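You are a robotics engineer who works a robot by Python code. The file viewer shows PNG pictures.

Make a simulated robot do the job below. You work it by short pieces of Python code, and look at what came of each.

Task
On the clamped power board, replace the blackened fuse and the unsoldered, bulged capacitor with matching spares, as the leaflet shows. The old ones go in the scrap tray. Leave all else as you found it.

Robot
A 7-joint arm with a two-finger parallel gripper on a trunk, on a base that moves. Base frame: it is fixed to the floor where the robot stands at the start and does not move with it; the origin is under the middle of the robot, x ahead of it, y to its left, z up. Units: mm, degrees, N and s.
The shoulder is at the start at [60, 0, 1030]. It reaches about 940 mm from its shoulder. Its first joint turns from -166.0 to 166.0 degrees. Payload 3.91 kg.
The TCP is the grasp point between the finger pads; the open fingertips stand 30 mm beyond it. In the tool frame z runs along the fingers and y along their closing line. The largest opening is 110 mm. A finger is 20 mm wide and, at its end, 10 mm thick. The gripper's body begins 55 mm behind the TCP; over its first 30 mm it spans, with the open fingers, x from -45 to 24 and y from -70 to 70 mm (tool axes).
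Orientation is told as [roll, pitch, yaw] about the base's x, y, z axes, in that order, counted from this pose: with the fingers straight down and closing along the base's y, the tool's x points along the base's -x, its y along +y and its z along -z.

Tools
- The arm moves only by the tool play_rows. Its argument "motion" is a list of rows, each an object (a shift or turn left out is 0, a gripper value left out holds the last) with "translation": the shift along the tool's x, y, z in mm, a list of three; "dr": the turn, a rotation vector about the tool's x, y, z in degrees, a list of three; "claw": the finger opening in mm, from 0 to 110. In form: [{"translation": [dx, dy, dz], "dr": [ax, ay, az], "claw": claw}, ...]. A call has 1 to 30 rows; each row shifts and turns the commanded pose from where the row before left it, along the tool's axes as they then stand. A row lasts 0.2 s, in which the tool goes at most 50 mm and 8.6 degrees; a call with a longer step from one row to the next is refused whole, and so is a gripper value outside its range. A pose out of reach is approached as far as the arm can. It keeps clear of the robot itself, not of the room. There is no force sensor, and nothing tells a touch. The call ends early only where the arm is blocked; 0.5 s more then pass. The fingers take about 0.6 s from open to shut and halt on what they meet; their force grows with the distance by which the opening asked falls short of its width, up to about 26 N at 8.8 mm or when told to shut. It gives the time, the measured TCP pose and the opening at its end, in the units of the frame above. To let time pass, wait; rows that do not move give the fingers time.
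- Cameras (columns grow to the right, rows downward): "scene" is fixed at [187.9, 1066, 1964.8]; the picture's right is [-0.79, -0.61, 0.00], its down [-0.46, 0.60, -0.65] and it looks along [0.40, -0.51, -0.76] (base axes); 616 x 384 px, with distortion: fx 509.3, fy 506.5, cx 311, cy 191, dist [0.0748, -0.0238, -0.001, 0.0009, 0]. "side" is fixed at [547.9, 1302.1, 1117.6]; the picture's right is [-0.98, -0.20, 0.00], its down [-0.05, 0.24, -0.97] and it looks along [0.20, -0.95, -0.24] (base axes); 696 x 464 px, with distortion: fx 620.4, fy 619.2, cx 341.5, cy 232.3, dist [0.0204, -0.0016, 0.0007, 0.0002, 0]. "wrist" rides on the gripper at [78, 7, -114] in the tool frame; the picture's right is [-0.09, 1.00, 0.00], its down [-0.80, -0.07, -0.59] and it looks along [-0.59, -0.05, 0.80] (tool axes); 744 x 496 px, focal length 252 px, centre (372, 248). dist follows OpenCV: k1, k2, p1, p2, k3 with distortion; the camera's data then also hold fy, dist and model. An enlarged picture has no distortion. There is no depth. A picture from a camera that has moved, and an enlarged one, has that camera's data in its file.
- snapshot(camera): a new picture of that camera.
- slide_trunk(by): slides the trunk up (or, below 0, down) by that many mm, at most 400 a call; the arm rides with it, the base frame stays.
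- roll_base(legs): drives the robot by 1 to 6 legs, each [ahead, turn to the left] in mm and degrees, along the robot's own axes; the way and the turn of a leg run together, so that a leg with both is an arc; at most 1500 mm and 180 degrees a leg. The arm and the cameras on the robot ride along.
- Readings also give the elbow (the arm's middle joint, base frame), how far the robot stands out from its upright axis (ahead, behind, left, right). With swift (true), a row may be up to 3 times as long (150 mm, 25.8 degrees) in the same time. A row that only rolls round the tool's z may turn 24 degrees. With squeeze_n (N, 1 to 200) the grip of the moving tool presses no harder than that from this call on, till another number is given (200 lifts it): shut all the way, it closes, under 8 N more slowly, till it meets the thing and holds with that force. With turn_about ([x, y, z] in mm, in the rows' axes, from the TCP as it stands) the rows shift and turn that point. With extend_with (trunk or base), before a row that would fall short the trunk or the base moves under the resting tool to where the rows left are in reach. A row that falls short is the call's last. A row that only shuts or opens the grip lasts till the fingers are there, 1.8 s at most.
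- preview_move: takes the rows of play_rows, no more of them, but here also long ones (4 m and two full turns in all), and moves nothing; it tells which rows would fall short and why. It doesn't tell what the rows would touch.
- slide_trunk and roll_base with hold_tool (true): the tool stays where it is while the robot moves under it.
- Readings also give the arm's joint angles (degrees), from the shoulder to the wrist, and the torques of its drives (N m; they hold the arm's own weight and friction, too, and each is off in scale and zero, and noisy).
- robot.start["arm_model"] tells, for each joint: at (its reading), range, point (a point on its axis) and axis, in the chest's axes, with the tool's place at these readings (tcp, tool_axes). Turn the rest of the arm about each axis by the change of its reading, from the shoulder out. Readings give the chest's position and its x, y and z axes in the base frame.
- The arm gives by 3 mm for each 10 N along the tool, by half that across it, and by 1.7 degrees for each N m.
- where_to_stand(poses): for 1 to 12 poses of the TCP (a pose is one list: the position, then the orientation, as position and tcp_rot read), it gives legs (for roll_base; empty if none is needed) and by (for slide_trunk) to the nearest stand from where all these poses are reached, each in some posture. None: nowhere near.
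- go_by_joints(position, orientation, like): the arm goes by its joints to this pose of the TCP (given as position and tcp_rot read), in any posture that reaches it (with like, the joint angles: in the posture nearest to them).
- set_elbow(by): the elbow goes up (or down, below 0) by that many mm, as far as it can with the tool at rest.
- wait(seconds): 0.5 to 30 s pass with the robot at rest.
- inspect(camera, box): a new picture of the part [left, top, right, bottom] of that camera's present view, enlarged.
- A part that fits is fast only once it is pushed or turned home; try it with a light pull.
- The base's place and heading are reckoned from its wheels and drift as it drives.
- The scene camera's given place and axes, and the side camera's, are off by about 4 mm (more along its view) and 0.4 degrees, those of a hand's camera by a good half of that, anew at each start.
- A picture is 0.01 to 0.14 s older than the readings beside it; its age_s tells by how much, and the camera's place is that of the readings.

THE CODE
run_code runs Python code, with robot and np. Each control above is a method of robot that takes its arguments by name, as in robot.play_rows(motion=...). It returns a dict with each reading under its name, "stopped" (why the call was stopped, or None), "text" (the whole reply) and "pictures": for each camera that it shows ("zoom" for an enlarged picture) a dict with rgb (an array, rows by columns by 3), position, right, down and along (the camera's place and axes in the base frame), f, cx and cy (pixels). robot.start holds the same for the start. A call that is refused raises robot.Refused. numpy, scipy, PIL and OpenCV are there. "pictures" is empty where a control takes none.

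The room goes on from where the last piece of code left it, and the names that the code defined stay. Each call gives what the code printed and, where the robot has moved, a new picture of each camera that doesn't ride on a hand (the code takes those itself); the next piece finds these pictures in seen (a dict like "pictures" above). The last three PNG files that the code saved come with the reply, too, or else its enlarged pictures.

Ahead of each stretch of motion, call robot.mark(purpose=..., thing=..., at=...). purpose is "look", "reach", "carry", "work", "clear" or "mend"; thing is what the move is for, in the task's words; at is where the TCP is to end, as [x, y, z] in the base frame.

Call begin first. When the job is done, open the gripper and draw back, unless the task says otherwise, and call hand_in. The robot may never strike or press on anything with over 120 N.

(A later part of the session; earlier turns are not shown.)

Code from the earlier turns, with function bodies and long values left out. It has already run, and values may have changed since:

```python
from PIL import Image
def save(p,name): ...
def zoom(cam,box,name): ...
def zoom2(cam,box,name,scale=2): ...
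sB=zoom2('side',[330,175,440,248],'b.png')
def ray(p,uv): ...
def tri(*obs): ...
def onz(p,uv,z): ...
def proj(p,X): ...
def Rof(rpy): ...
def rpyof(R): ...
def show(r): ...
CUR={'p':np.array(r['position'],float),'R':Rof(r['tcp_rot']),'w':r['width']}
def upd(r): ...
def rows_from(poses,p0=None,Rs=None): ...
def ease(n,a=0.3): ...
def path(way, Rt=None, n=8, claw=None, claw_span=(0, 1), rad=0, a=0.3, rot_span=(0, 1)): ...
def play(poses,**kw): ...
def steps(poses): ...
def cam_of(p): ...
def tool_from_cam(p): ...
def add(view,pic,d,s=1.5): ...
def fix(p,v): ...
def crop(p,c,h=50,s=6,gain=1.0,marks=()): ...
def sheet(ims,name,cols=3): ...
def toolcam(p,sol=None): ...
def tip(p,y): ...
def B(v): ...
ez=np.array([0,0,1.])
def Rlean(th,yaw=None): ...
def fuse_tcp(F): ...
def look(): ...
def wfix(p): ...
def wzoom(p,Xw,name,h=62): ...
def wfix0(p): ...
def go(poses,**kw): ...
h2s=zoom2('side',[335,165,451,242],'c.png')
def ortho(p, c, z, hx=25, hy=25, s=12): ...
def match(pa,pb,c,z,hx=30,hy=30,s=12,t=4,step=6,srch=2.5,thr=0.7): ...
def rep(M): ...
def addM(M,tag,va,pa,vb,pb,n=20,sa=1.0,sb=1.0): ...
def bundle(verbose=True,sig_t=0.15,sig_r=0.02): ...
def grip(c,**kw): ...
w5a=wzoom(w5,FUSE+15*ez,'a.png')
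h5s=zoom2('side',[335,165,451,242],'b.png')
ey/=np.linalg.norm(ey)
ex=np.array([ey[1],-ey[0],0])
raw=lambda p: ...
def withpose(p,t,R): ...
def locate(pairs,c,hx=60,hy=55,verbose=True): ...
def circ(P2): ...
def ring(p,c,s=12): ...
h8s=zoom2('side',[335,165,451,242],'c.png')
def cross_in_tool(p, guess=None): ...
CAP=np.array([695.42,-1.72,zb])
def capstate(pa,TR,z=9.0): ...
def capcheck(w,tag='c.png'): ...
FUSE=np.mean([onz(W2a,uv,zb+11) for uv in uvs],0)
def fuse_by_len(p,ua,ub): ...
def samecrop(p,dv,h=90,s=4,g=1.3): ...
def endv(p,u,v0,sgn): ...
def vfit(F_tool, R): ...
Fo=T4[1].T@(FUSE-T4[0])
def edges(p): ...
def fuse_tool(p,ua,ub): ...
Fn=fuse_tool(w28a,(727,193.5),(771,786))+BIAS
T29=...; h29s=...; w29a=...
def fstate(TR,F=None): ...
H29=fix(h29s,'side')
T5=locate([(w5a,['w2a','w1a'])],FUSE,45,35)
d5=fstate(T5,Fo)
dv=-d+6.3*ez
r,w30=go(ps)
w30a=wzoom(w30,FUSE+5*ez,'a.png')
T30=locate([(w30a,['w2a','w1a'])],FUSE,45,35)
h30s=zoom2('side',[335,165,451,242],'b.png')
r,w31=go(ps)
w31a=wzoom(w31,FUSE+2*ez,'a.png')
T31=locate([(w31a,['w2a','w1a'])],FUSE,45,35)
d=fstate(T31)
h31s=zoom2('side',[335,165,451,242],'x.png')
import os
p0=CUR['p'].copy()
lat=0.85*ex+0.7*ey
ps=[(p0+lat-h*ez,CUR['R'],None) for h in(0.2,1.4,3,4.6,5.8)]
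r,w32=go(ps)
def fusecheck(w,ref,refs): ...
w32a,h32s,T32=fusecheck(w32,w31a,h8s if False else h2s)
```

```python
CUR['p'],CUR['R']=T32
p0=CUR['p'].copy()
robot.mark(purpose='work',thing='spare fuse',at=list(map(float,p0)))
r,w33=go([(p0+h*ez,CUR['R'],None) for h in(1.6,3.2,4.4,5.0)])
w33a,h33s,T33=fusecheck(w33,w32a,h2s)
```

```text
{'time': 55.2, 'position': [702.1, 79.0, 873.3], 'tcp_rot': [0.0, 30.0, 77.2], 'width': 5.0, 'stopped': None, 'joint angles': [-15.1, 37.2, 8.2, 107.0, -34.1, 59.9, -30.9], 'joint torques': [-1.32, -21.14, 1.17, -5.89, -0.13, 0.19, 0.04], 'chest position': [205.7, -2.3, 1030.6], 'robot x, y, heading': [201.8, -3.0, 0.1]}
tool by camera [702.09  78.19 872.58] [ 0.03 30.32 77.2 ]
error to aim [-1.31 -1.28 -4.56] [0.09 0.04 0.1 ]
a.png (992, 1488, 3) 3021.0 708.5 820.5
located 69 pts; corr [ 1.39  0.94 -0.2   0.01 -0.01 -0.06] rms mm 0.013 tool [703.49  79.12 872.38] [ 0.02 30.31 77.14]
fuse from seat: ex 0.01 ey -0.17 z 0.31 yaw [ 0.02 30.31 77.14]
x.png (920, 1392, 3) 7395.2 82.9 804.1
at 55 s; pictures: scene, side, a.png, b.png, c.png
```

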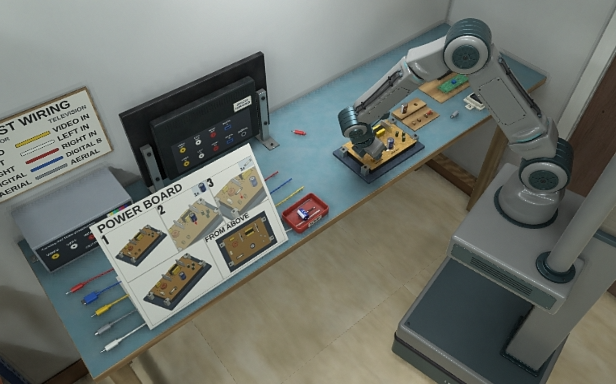

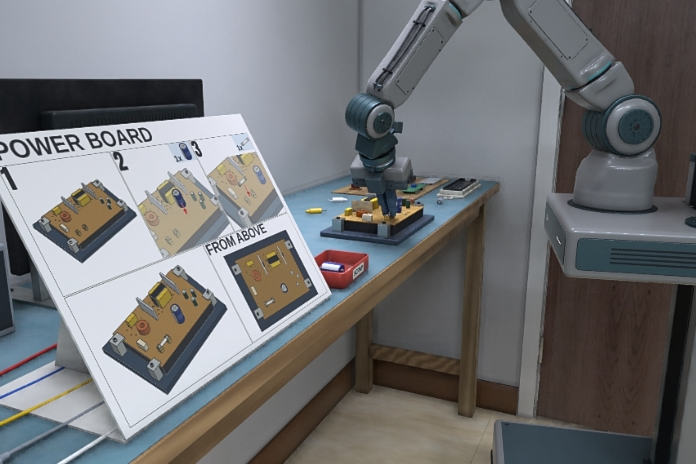

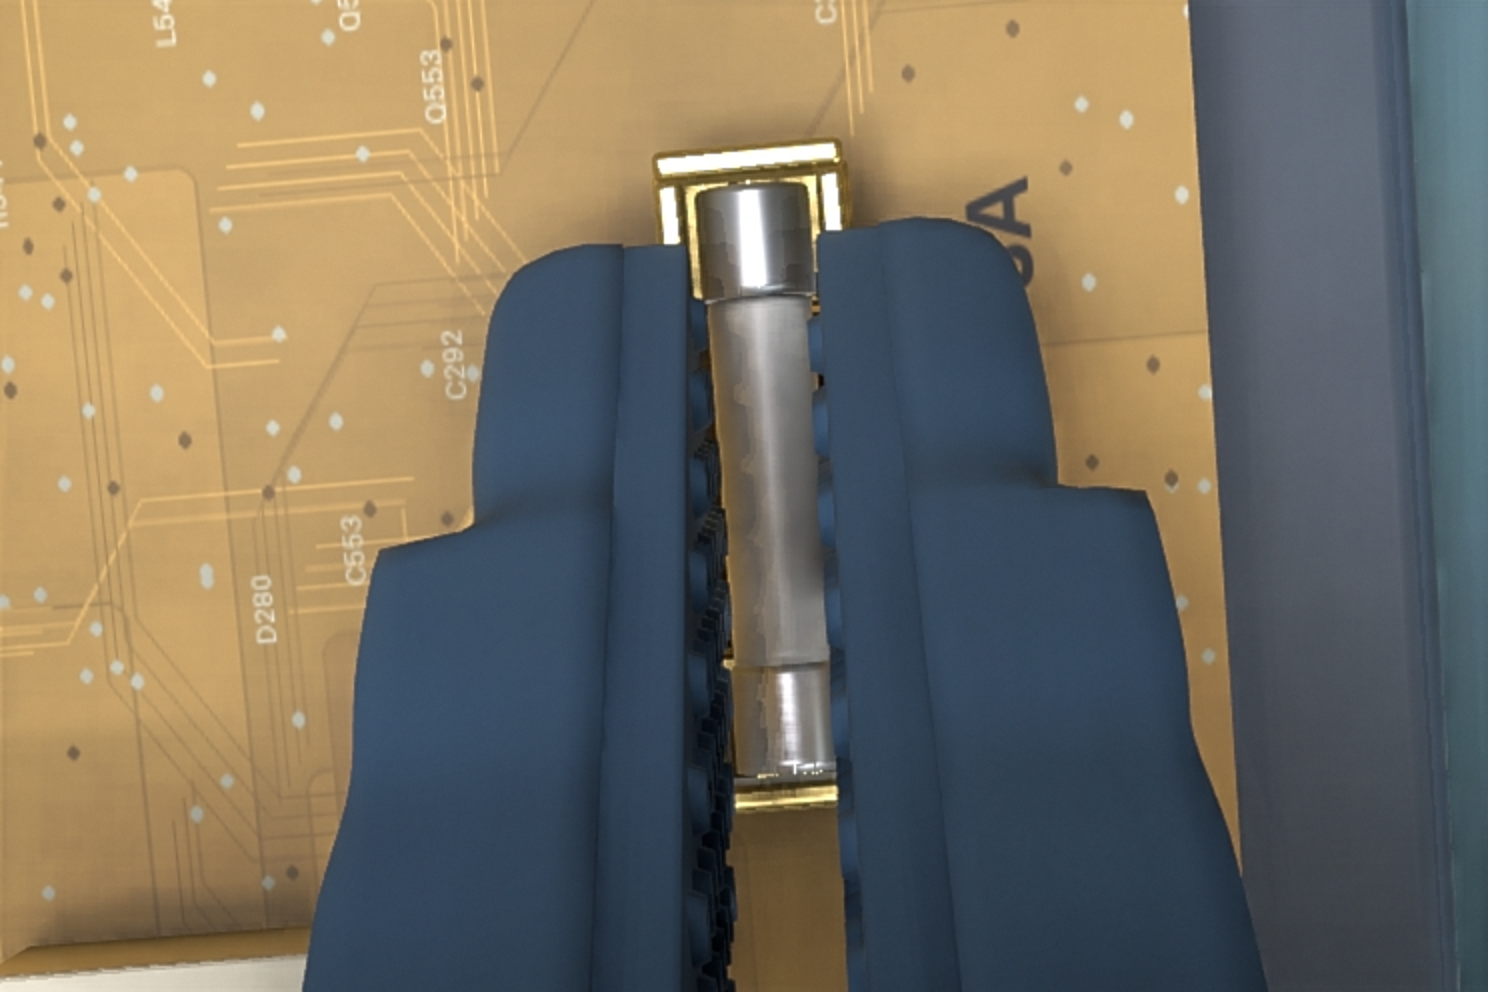

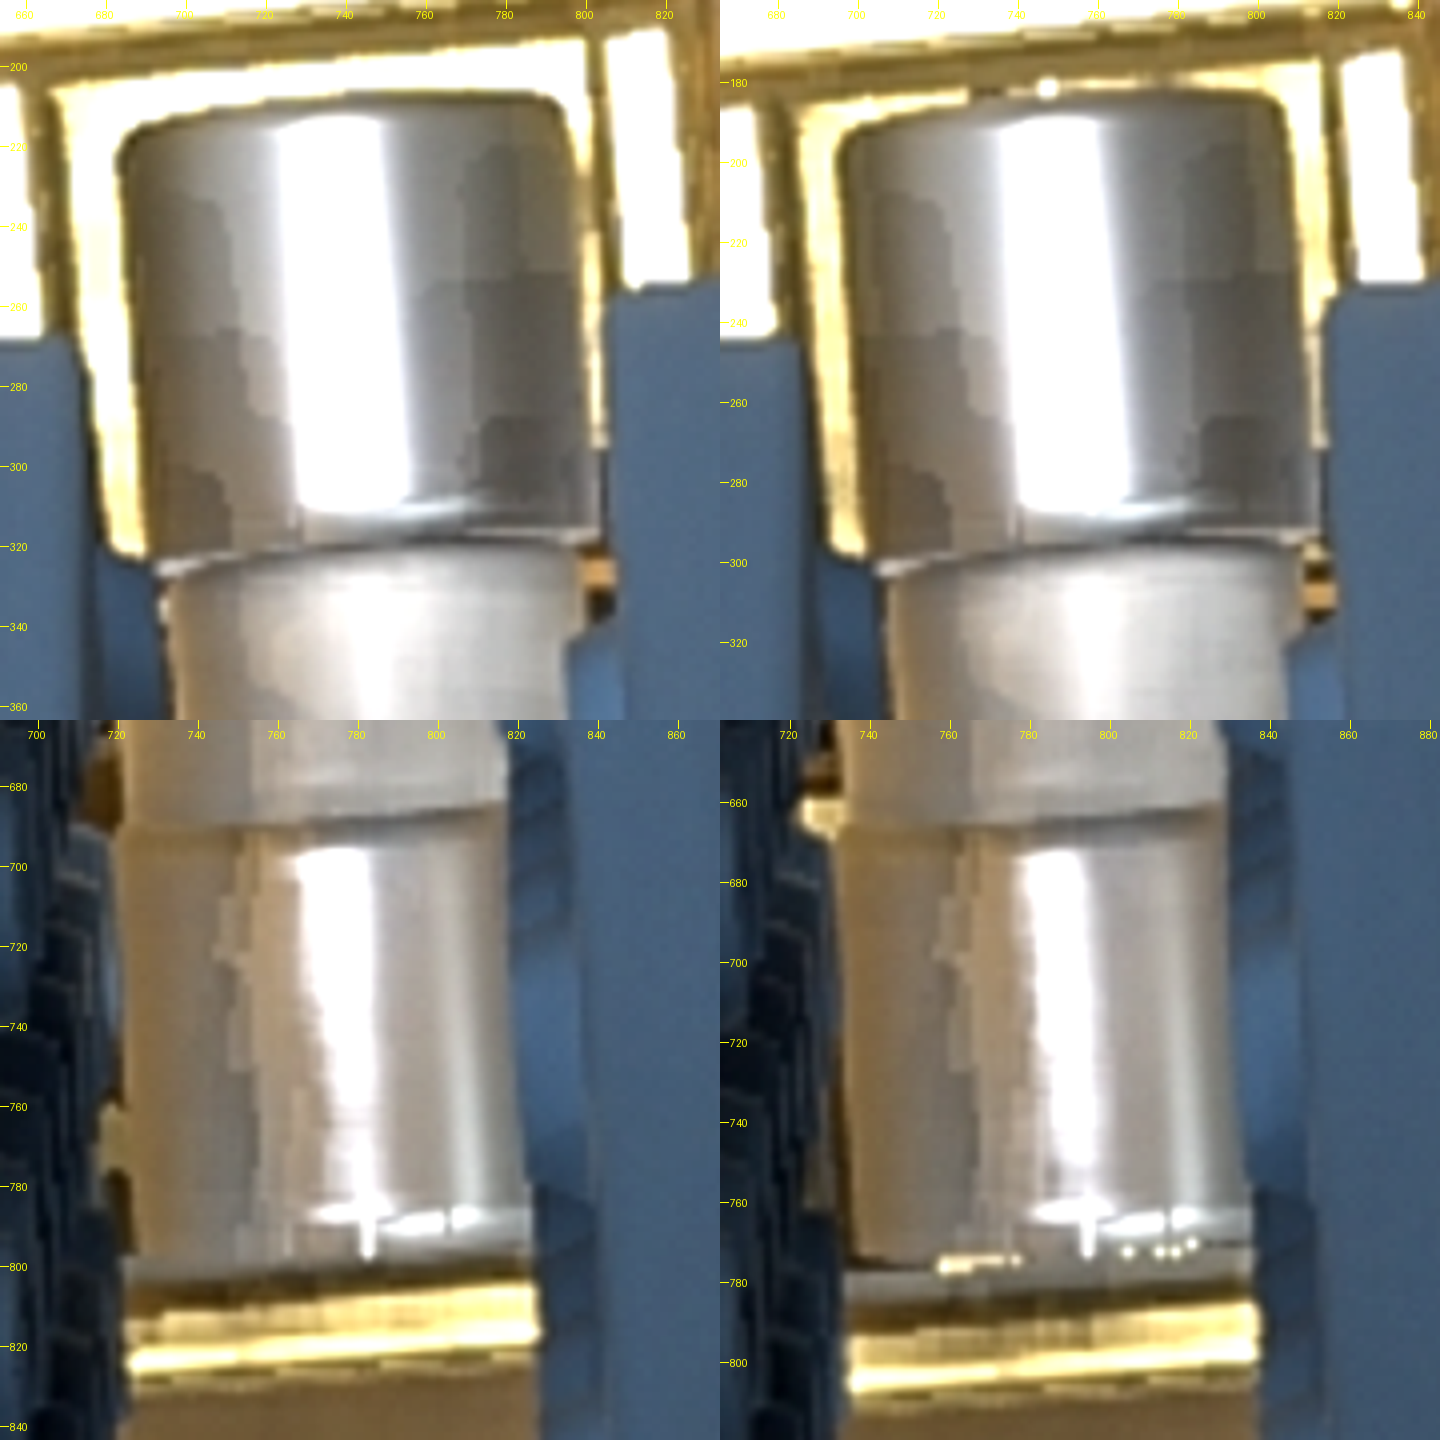

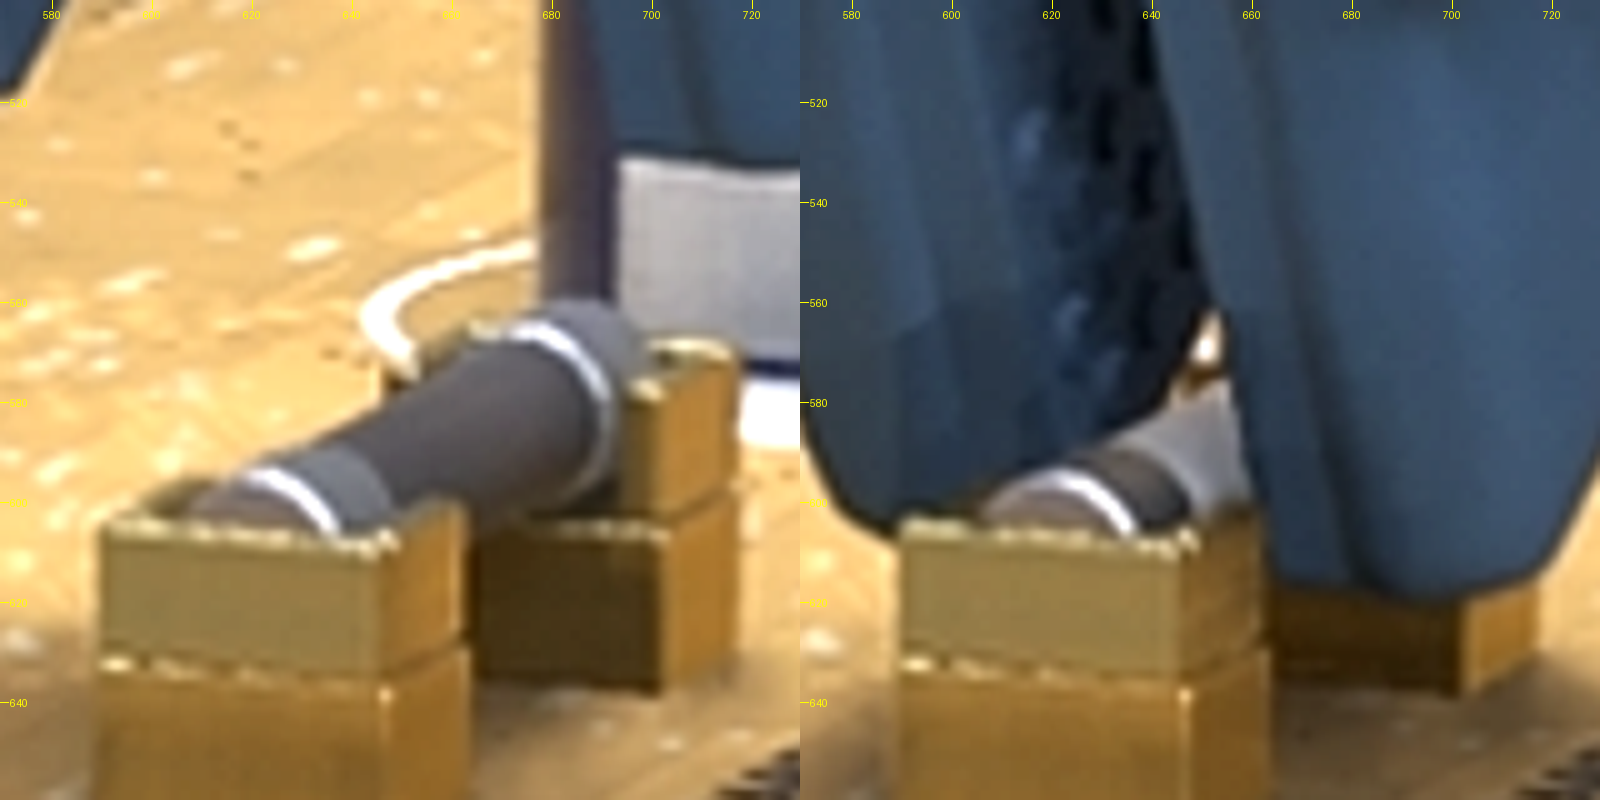

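```python
CUR['p'],CUR['R']=T33
p0=CUR['p'].copy()
E=np.array([615,60,1010.])
robot.mark(purpose='clear',thing='spare fuse',at=list(map(float,E)))
r=robot.play_rows(motion=rows_from([(p0-1.2*ez,CUR['R'],None)])+[{'claw':18}]);show(r);CUR['w']=r['width'];_=look()
p0=CUR['p'].copy()
ps=path([p0+75*ez,E],Rlean(0),n=11,rad=40,a=0.35,claw=80,claw_span=(0.35,1),rot_span=(0.2,1))
pv=robot.preview_move(motion=steps(ps))['text'];print(pv)
if 'every row is in reach' in pv:
    r,w34=go(ps)
    e1=zoom2('scene',[335,120,435,182],'a.png')
    e2=zoom2('side',[330,175,440,248],'b.png')
    e3=wzoom(w34,(FUSE+CAP)/2,'c.png',75)
```

```text
{'time': 55.9, 'position': [704.2, 81.0, 872.4], 'tcp_rot': [-0.1, 30.0, 77.1], 'width': 18.1, 'stopped': None, 'joint angles': [-15.3, 37.4, 8.2, 106.7, -34.1, 60.2, -30.8], 'joint torques': [0.54, -20.2, 0.33, -4.98, -0.27, 0.44, -0.02], 'chest position': [205.6, -2.2, 1030.7], 'robot x, y, heading': [201.8, -3.0, 0.2]}
tool by camera [705.32  81.69 872.8 ] [-0.01 30.22 77.16]
steps [3.3, 9.8, 16.4, 22.9, 25.1, 25.1, 25.2, 22.9, 16.4, 9.8, 3.3] [0.0, 0.0, 0.0, 3.4, 5.3, 5.3, 5.3, 4.8, 3.4, 2.1, 0.7] [None, None, None, None, 25.73, 39.04, 52.35, 64.45, 73.09, 78.27, 80.0]
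every row is in reach
{'time': 58.9, 'position': [614.9, 58.5, 1008.5], 'tcp_rot': [0.0, -0.4, 77.3], 'width': 80.2, 'stopped': None, 'joint angles': [5.4, 3.4, 15.4, 126.2, -0.7, 50.4, -66.7], 'joint torques': [0.52, -10.47, -0.59, -6.73, -0.01, 0.08, -0.01], 'chest position': [205.6, -2.1, 1030.7], 'robot x, y, heading': [201.8, -3.0, 0.1]}
tool by camera [ 615.5   58.3 1009. ] [ 0.03 -0.37 77.24]
error to aim [ 0.5 -1.7 -1. ] [ 0.37 -0.05  0.1 ]
a.png (770, 1232, 3) 6299.4 -294.7 881.7
b.png (920, 1392, 3) 7799.2 149.9 721.9
c.png (992, 1488, 3) 2497.2 1508.3 1448.9
at 59 s; pictures: scene, side, a.png, b.png, c.png
```

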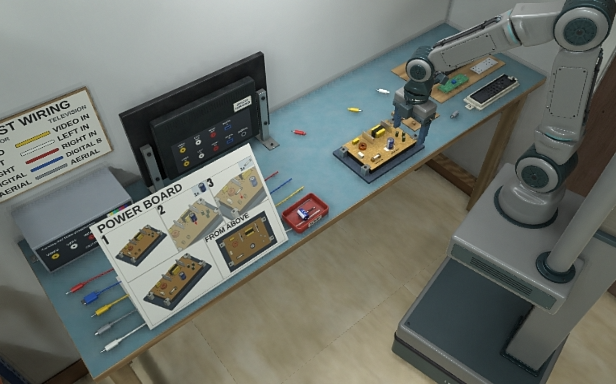

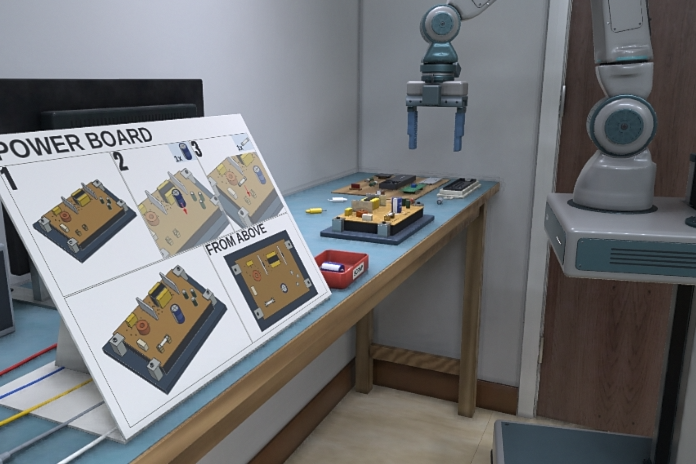

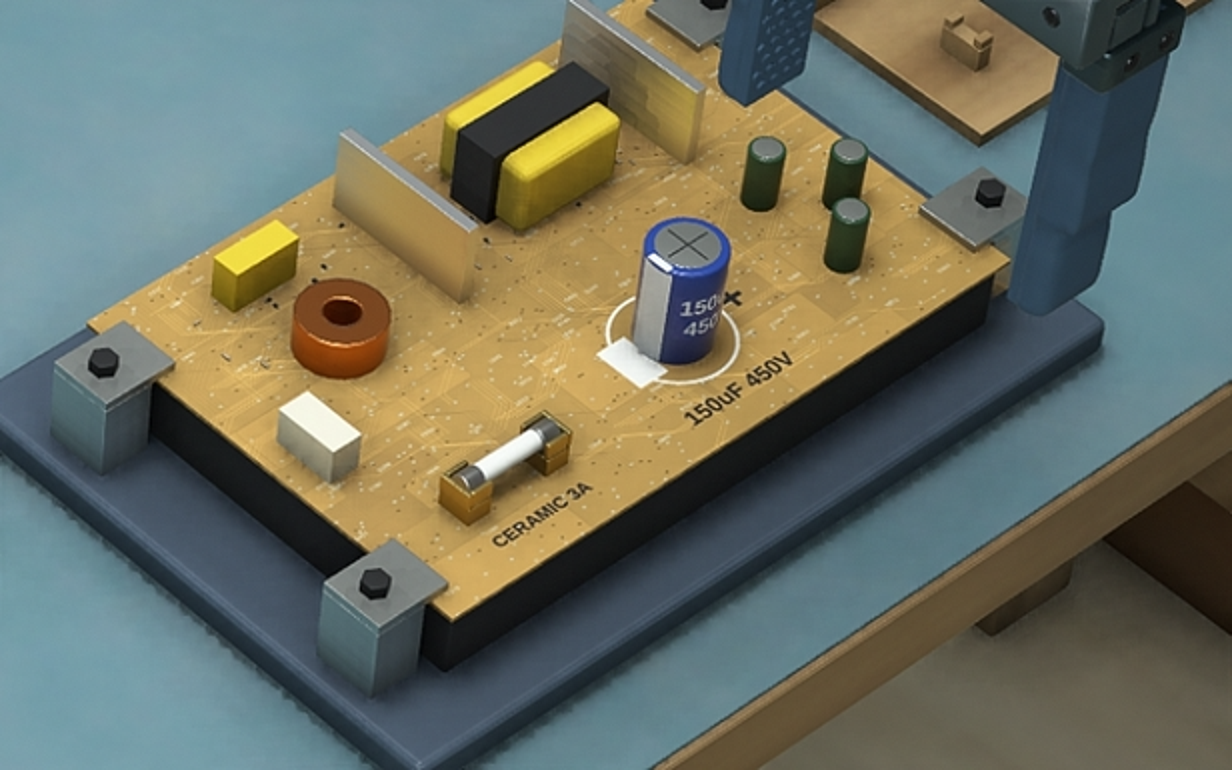

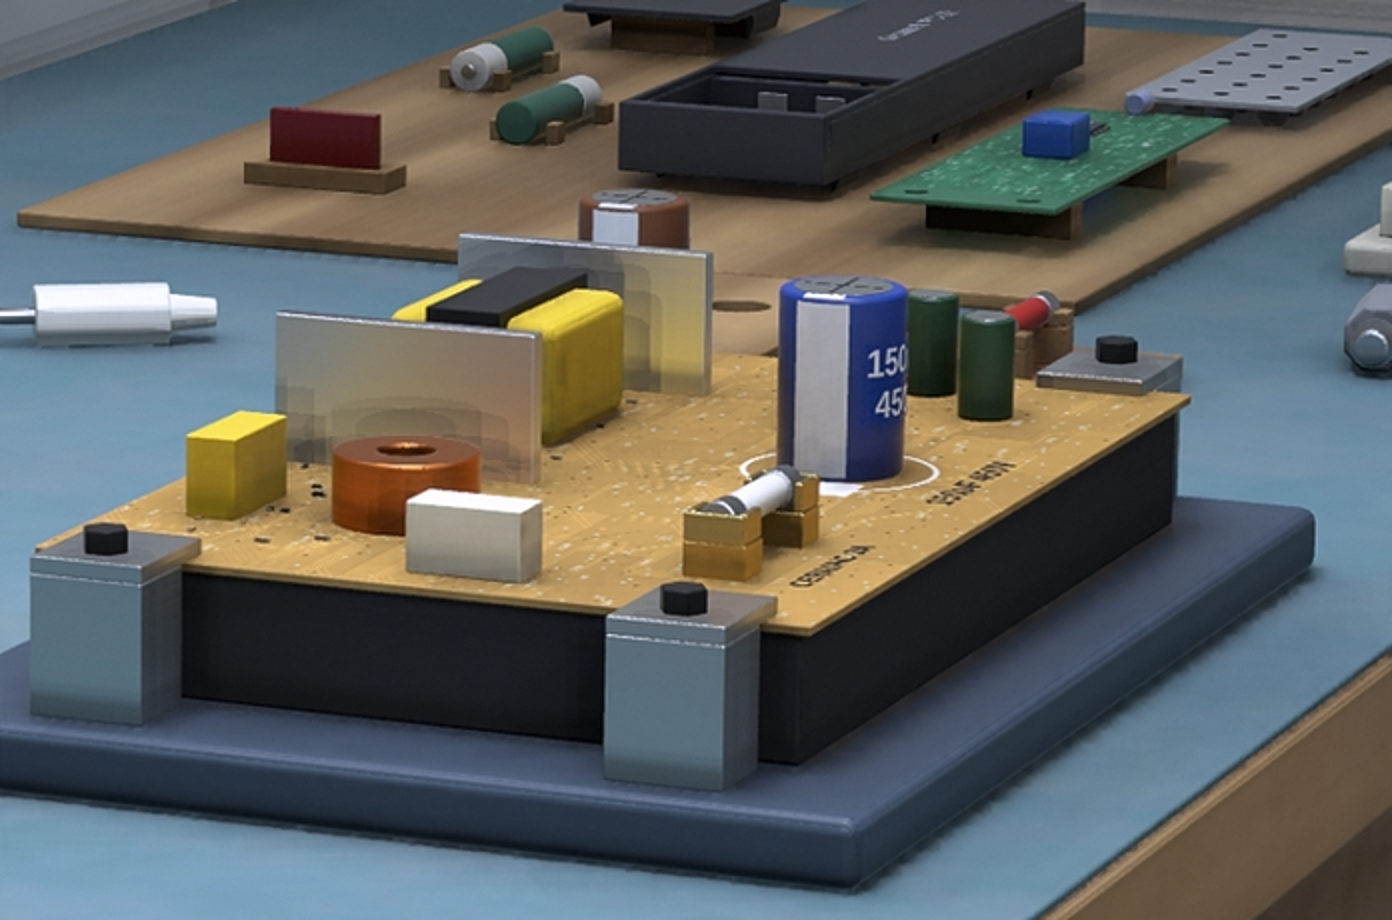

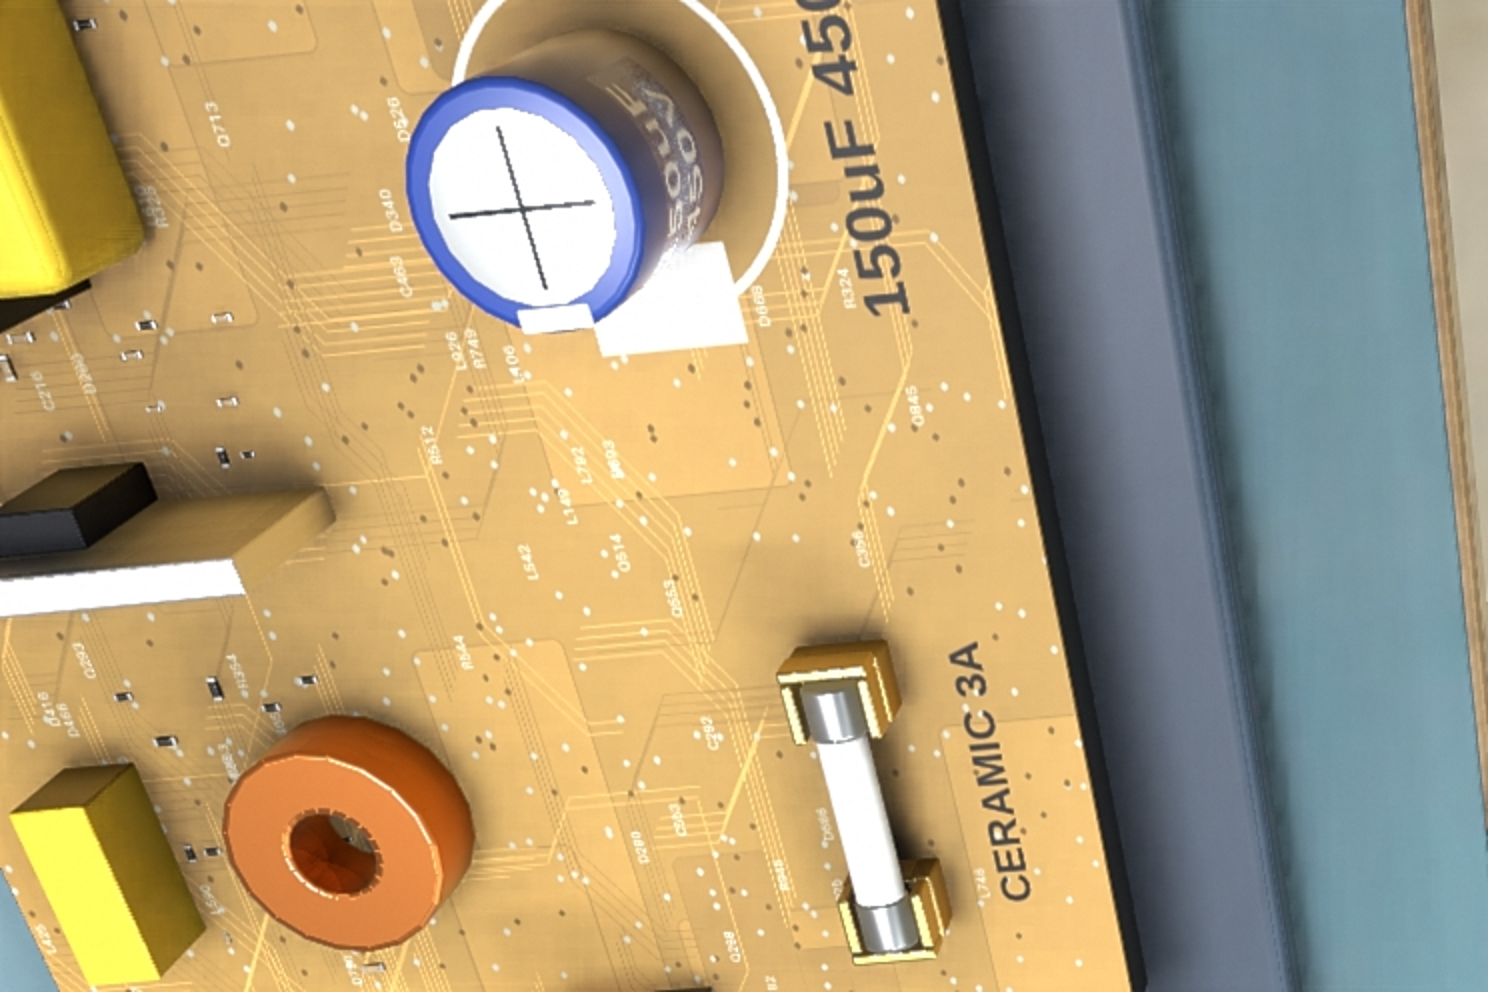

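```python
sheet([crop(sB,(755,510),80,5,1.2),crop(e2,(755,510),80,5,1.2)],'a.png',2)
e4=zoom2('scene',[260,180,350,240],'b.png')
ims=[]
for cam in('scene','side'):
    a=np.asarray(robot.start['pictures'][cam]['rgb']).astype(int);b=np.asarray(robot.snapshot(camera=cam)['pictures'][cam]['rgb']).astype(int)
    ims.append(Image.fromarray(np.clip(np.abs(a-b)*3,0,255).astype(np.uint8)))
sheet(ims,'c.png',2)
```

```text
b.png (770, 1232, 3) 6500.8 693.1 141.7
at 59 s; pictures: a.png, b.png, c.png
```

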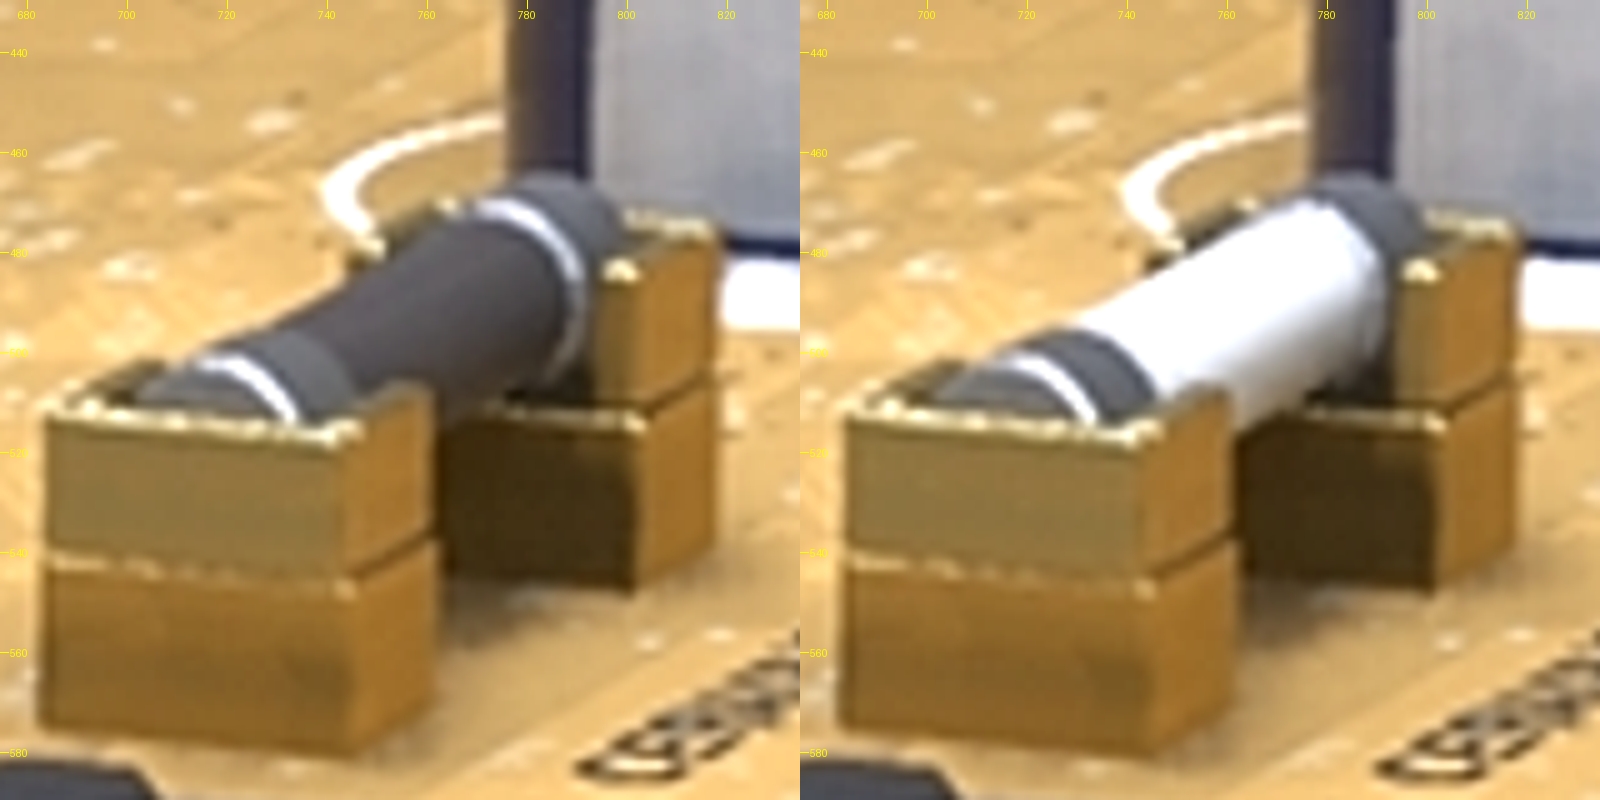

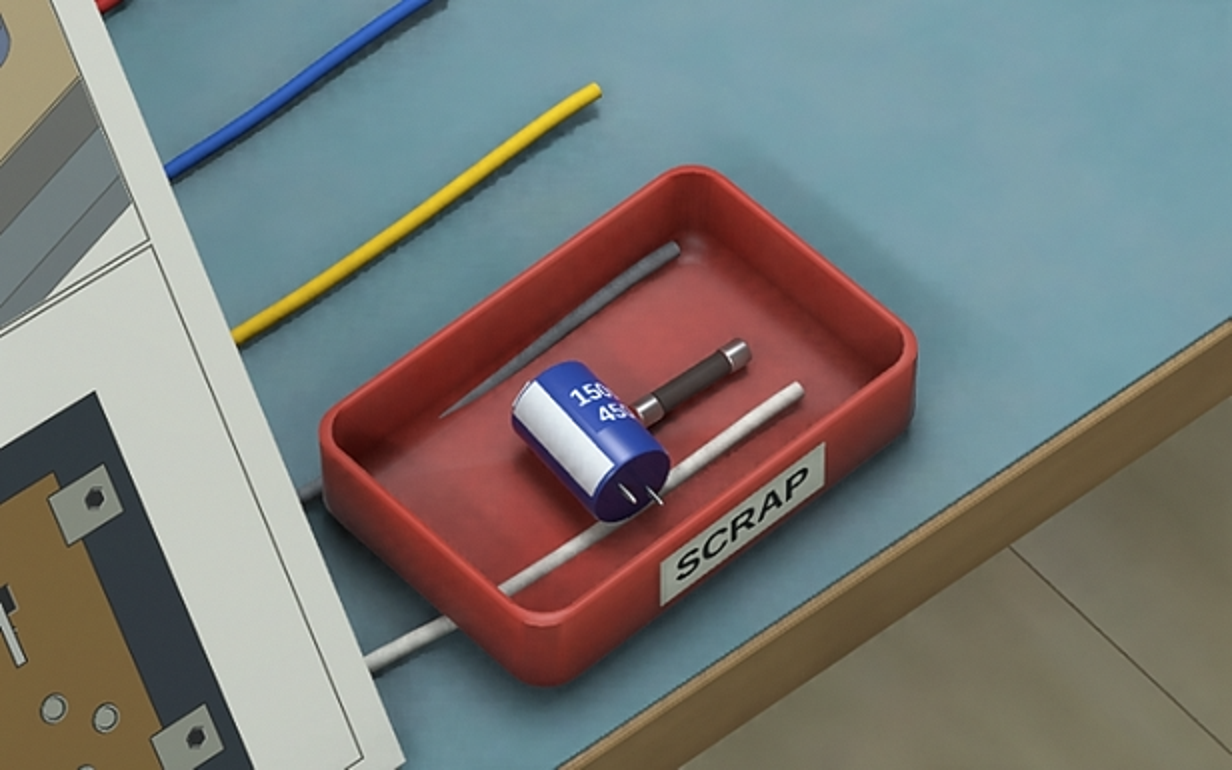

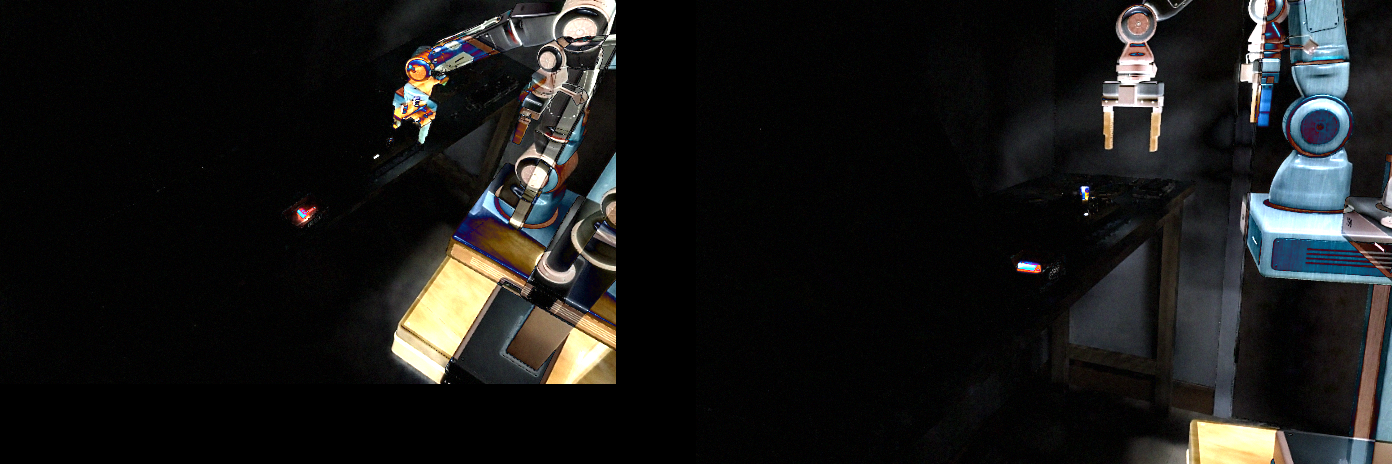

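Request:
hand_in()

```text
Handed in.
```

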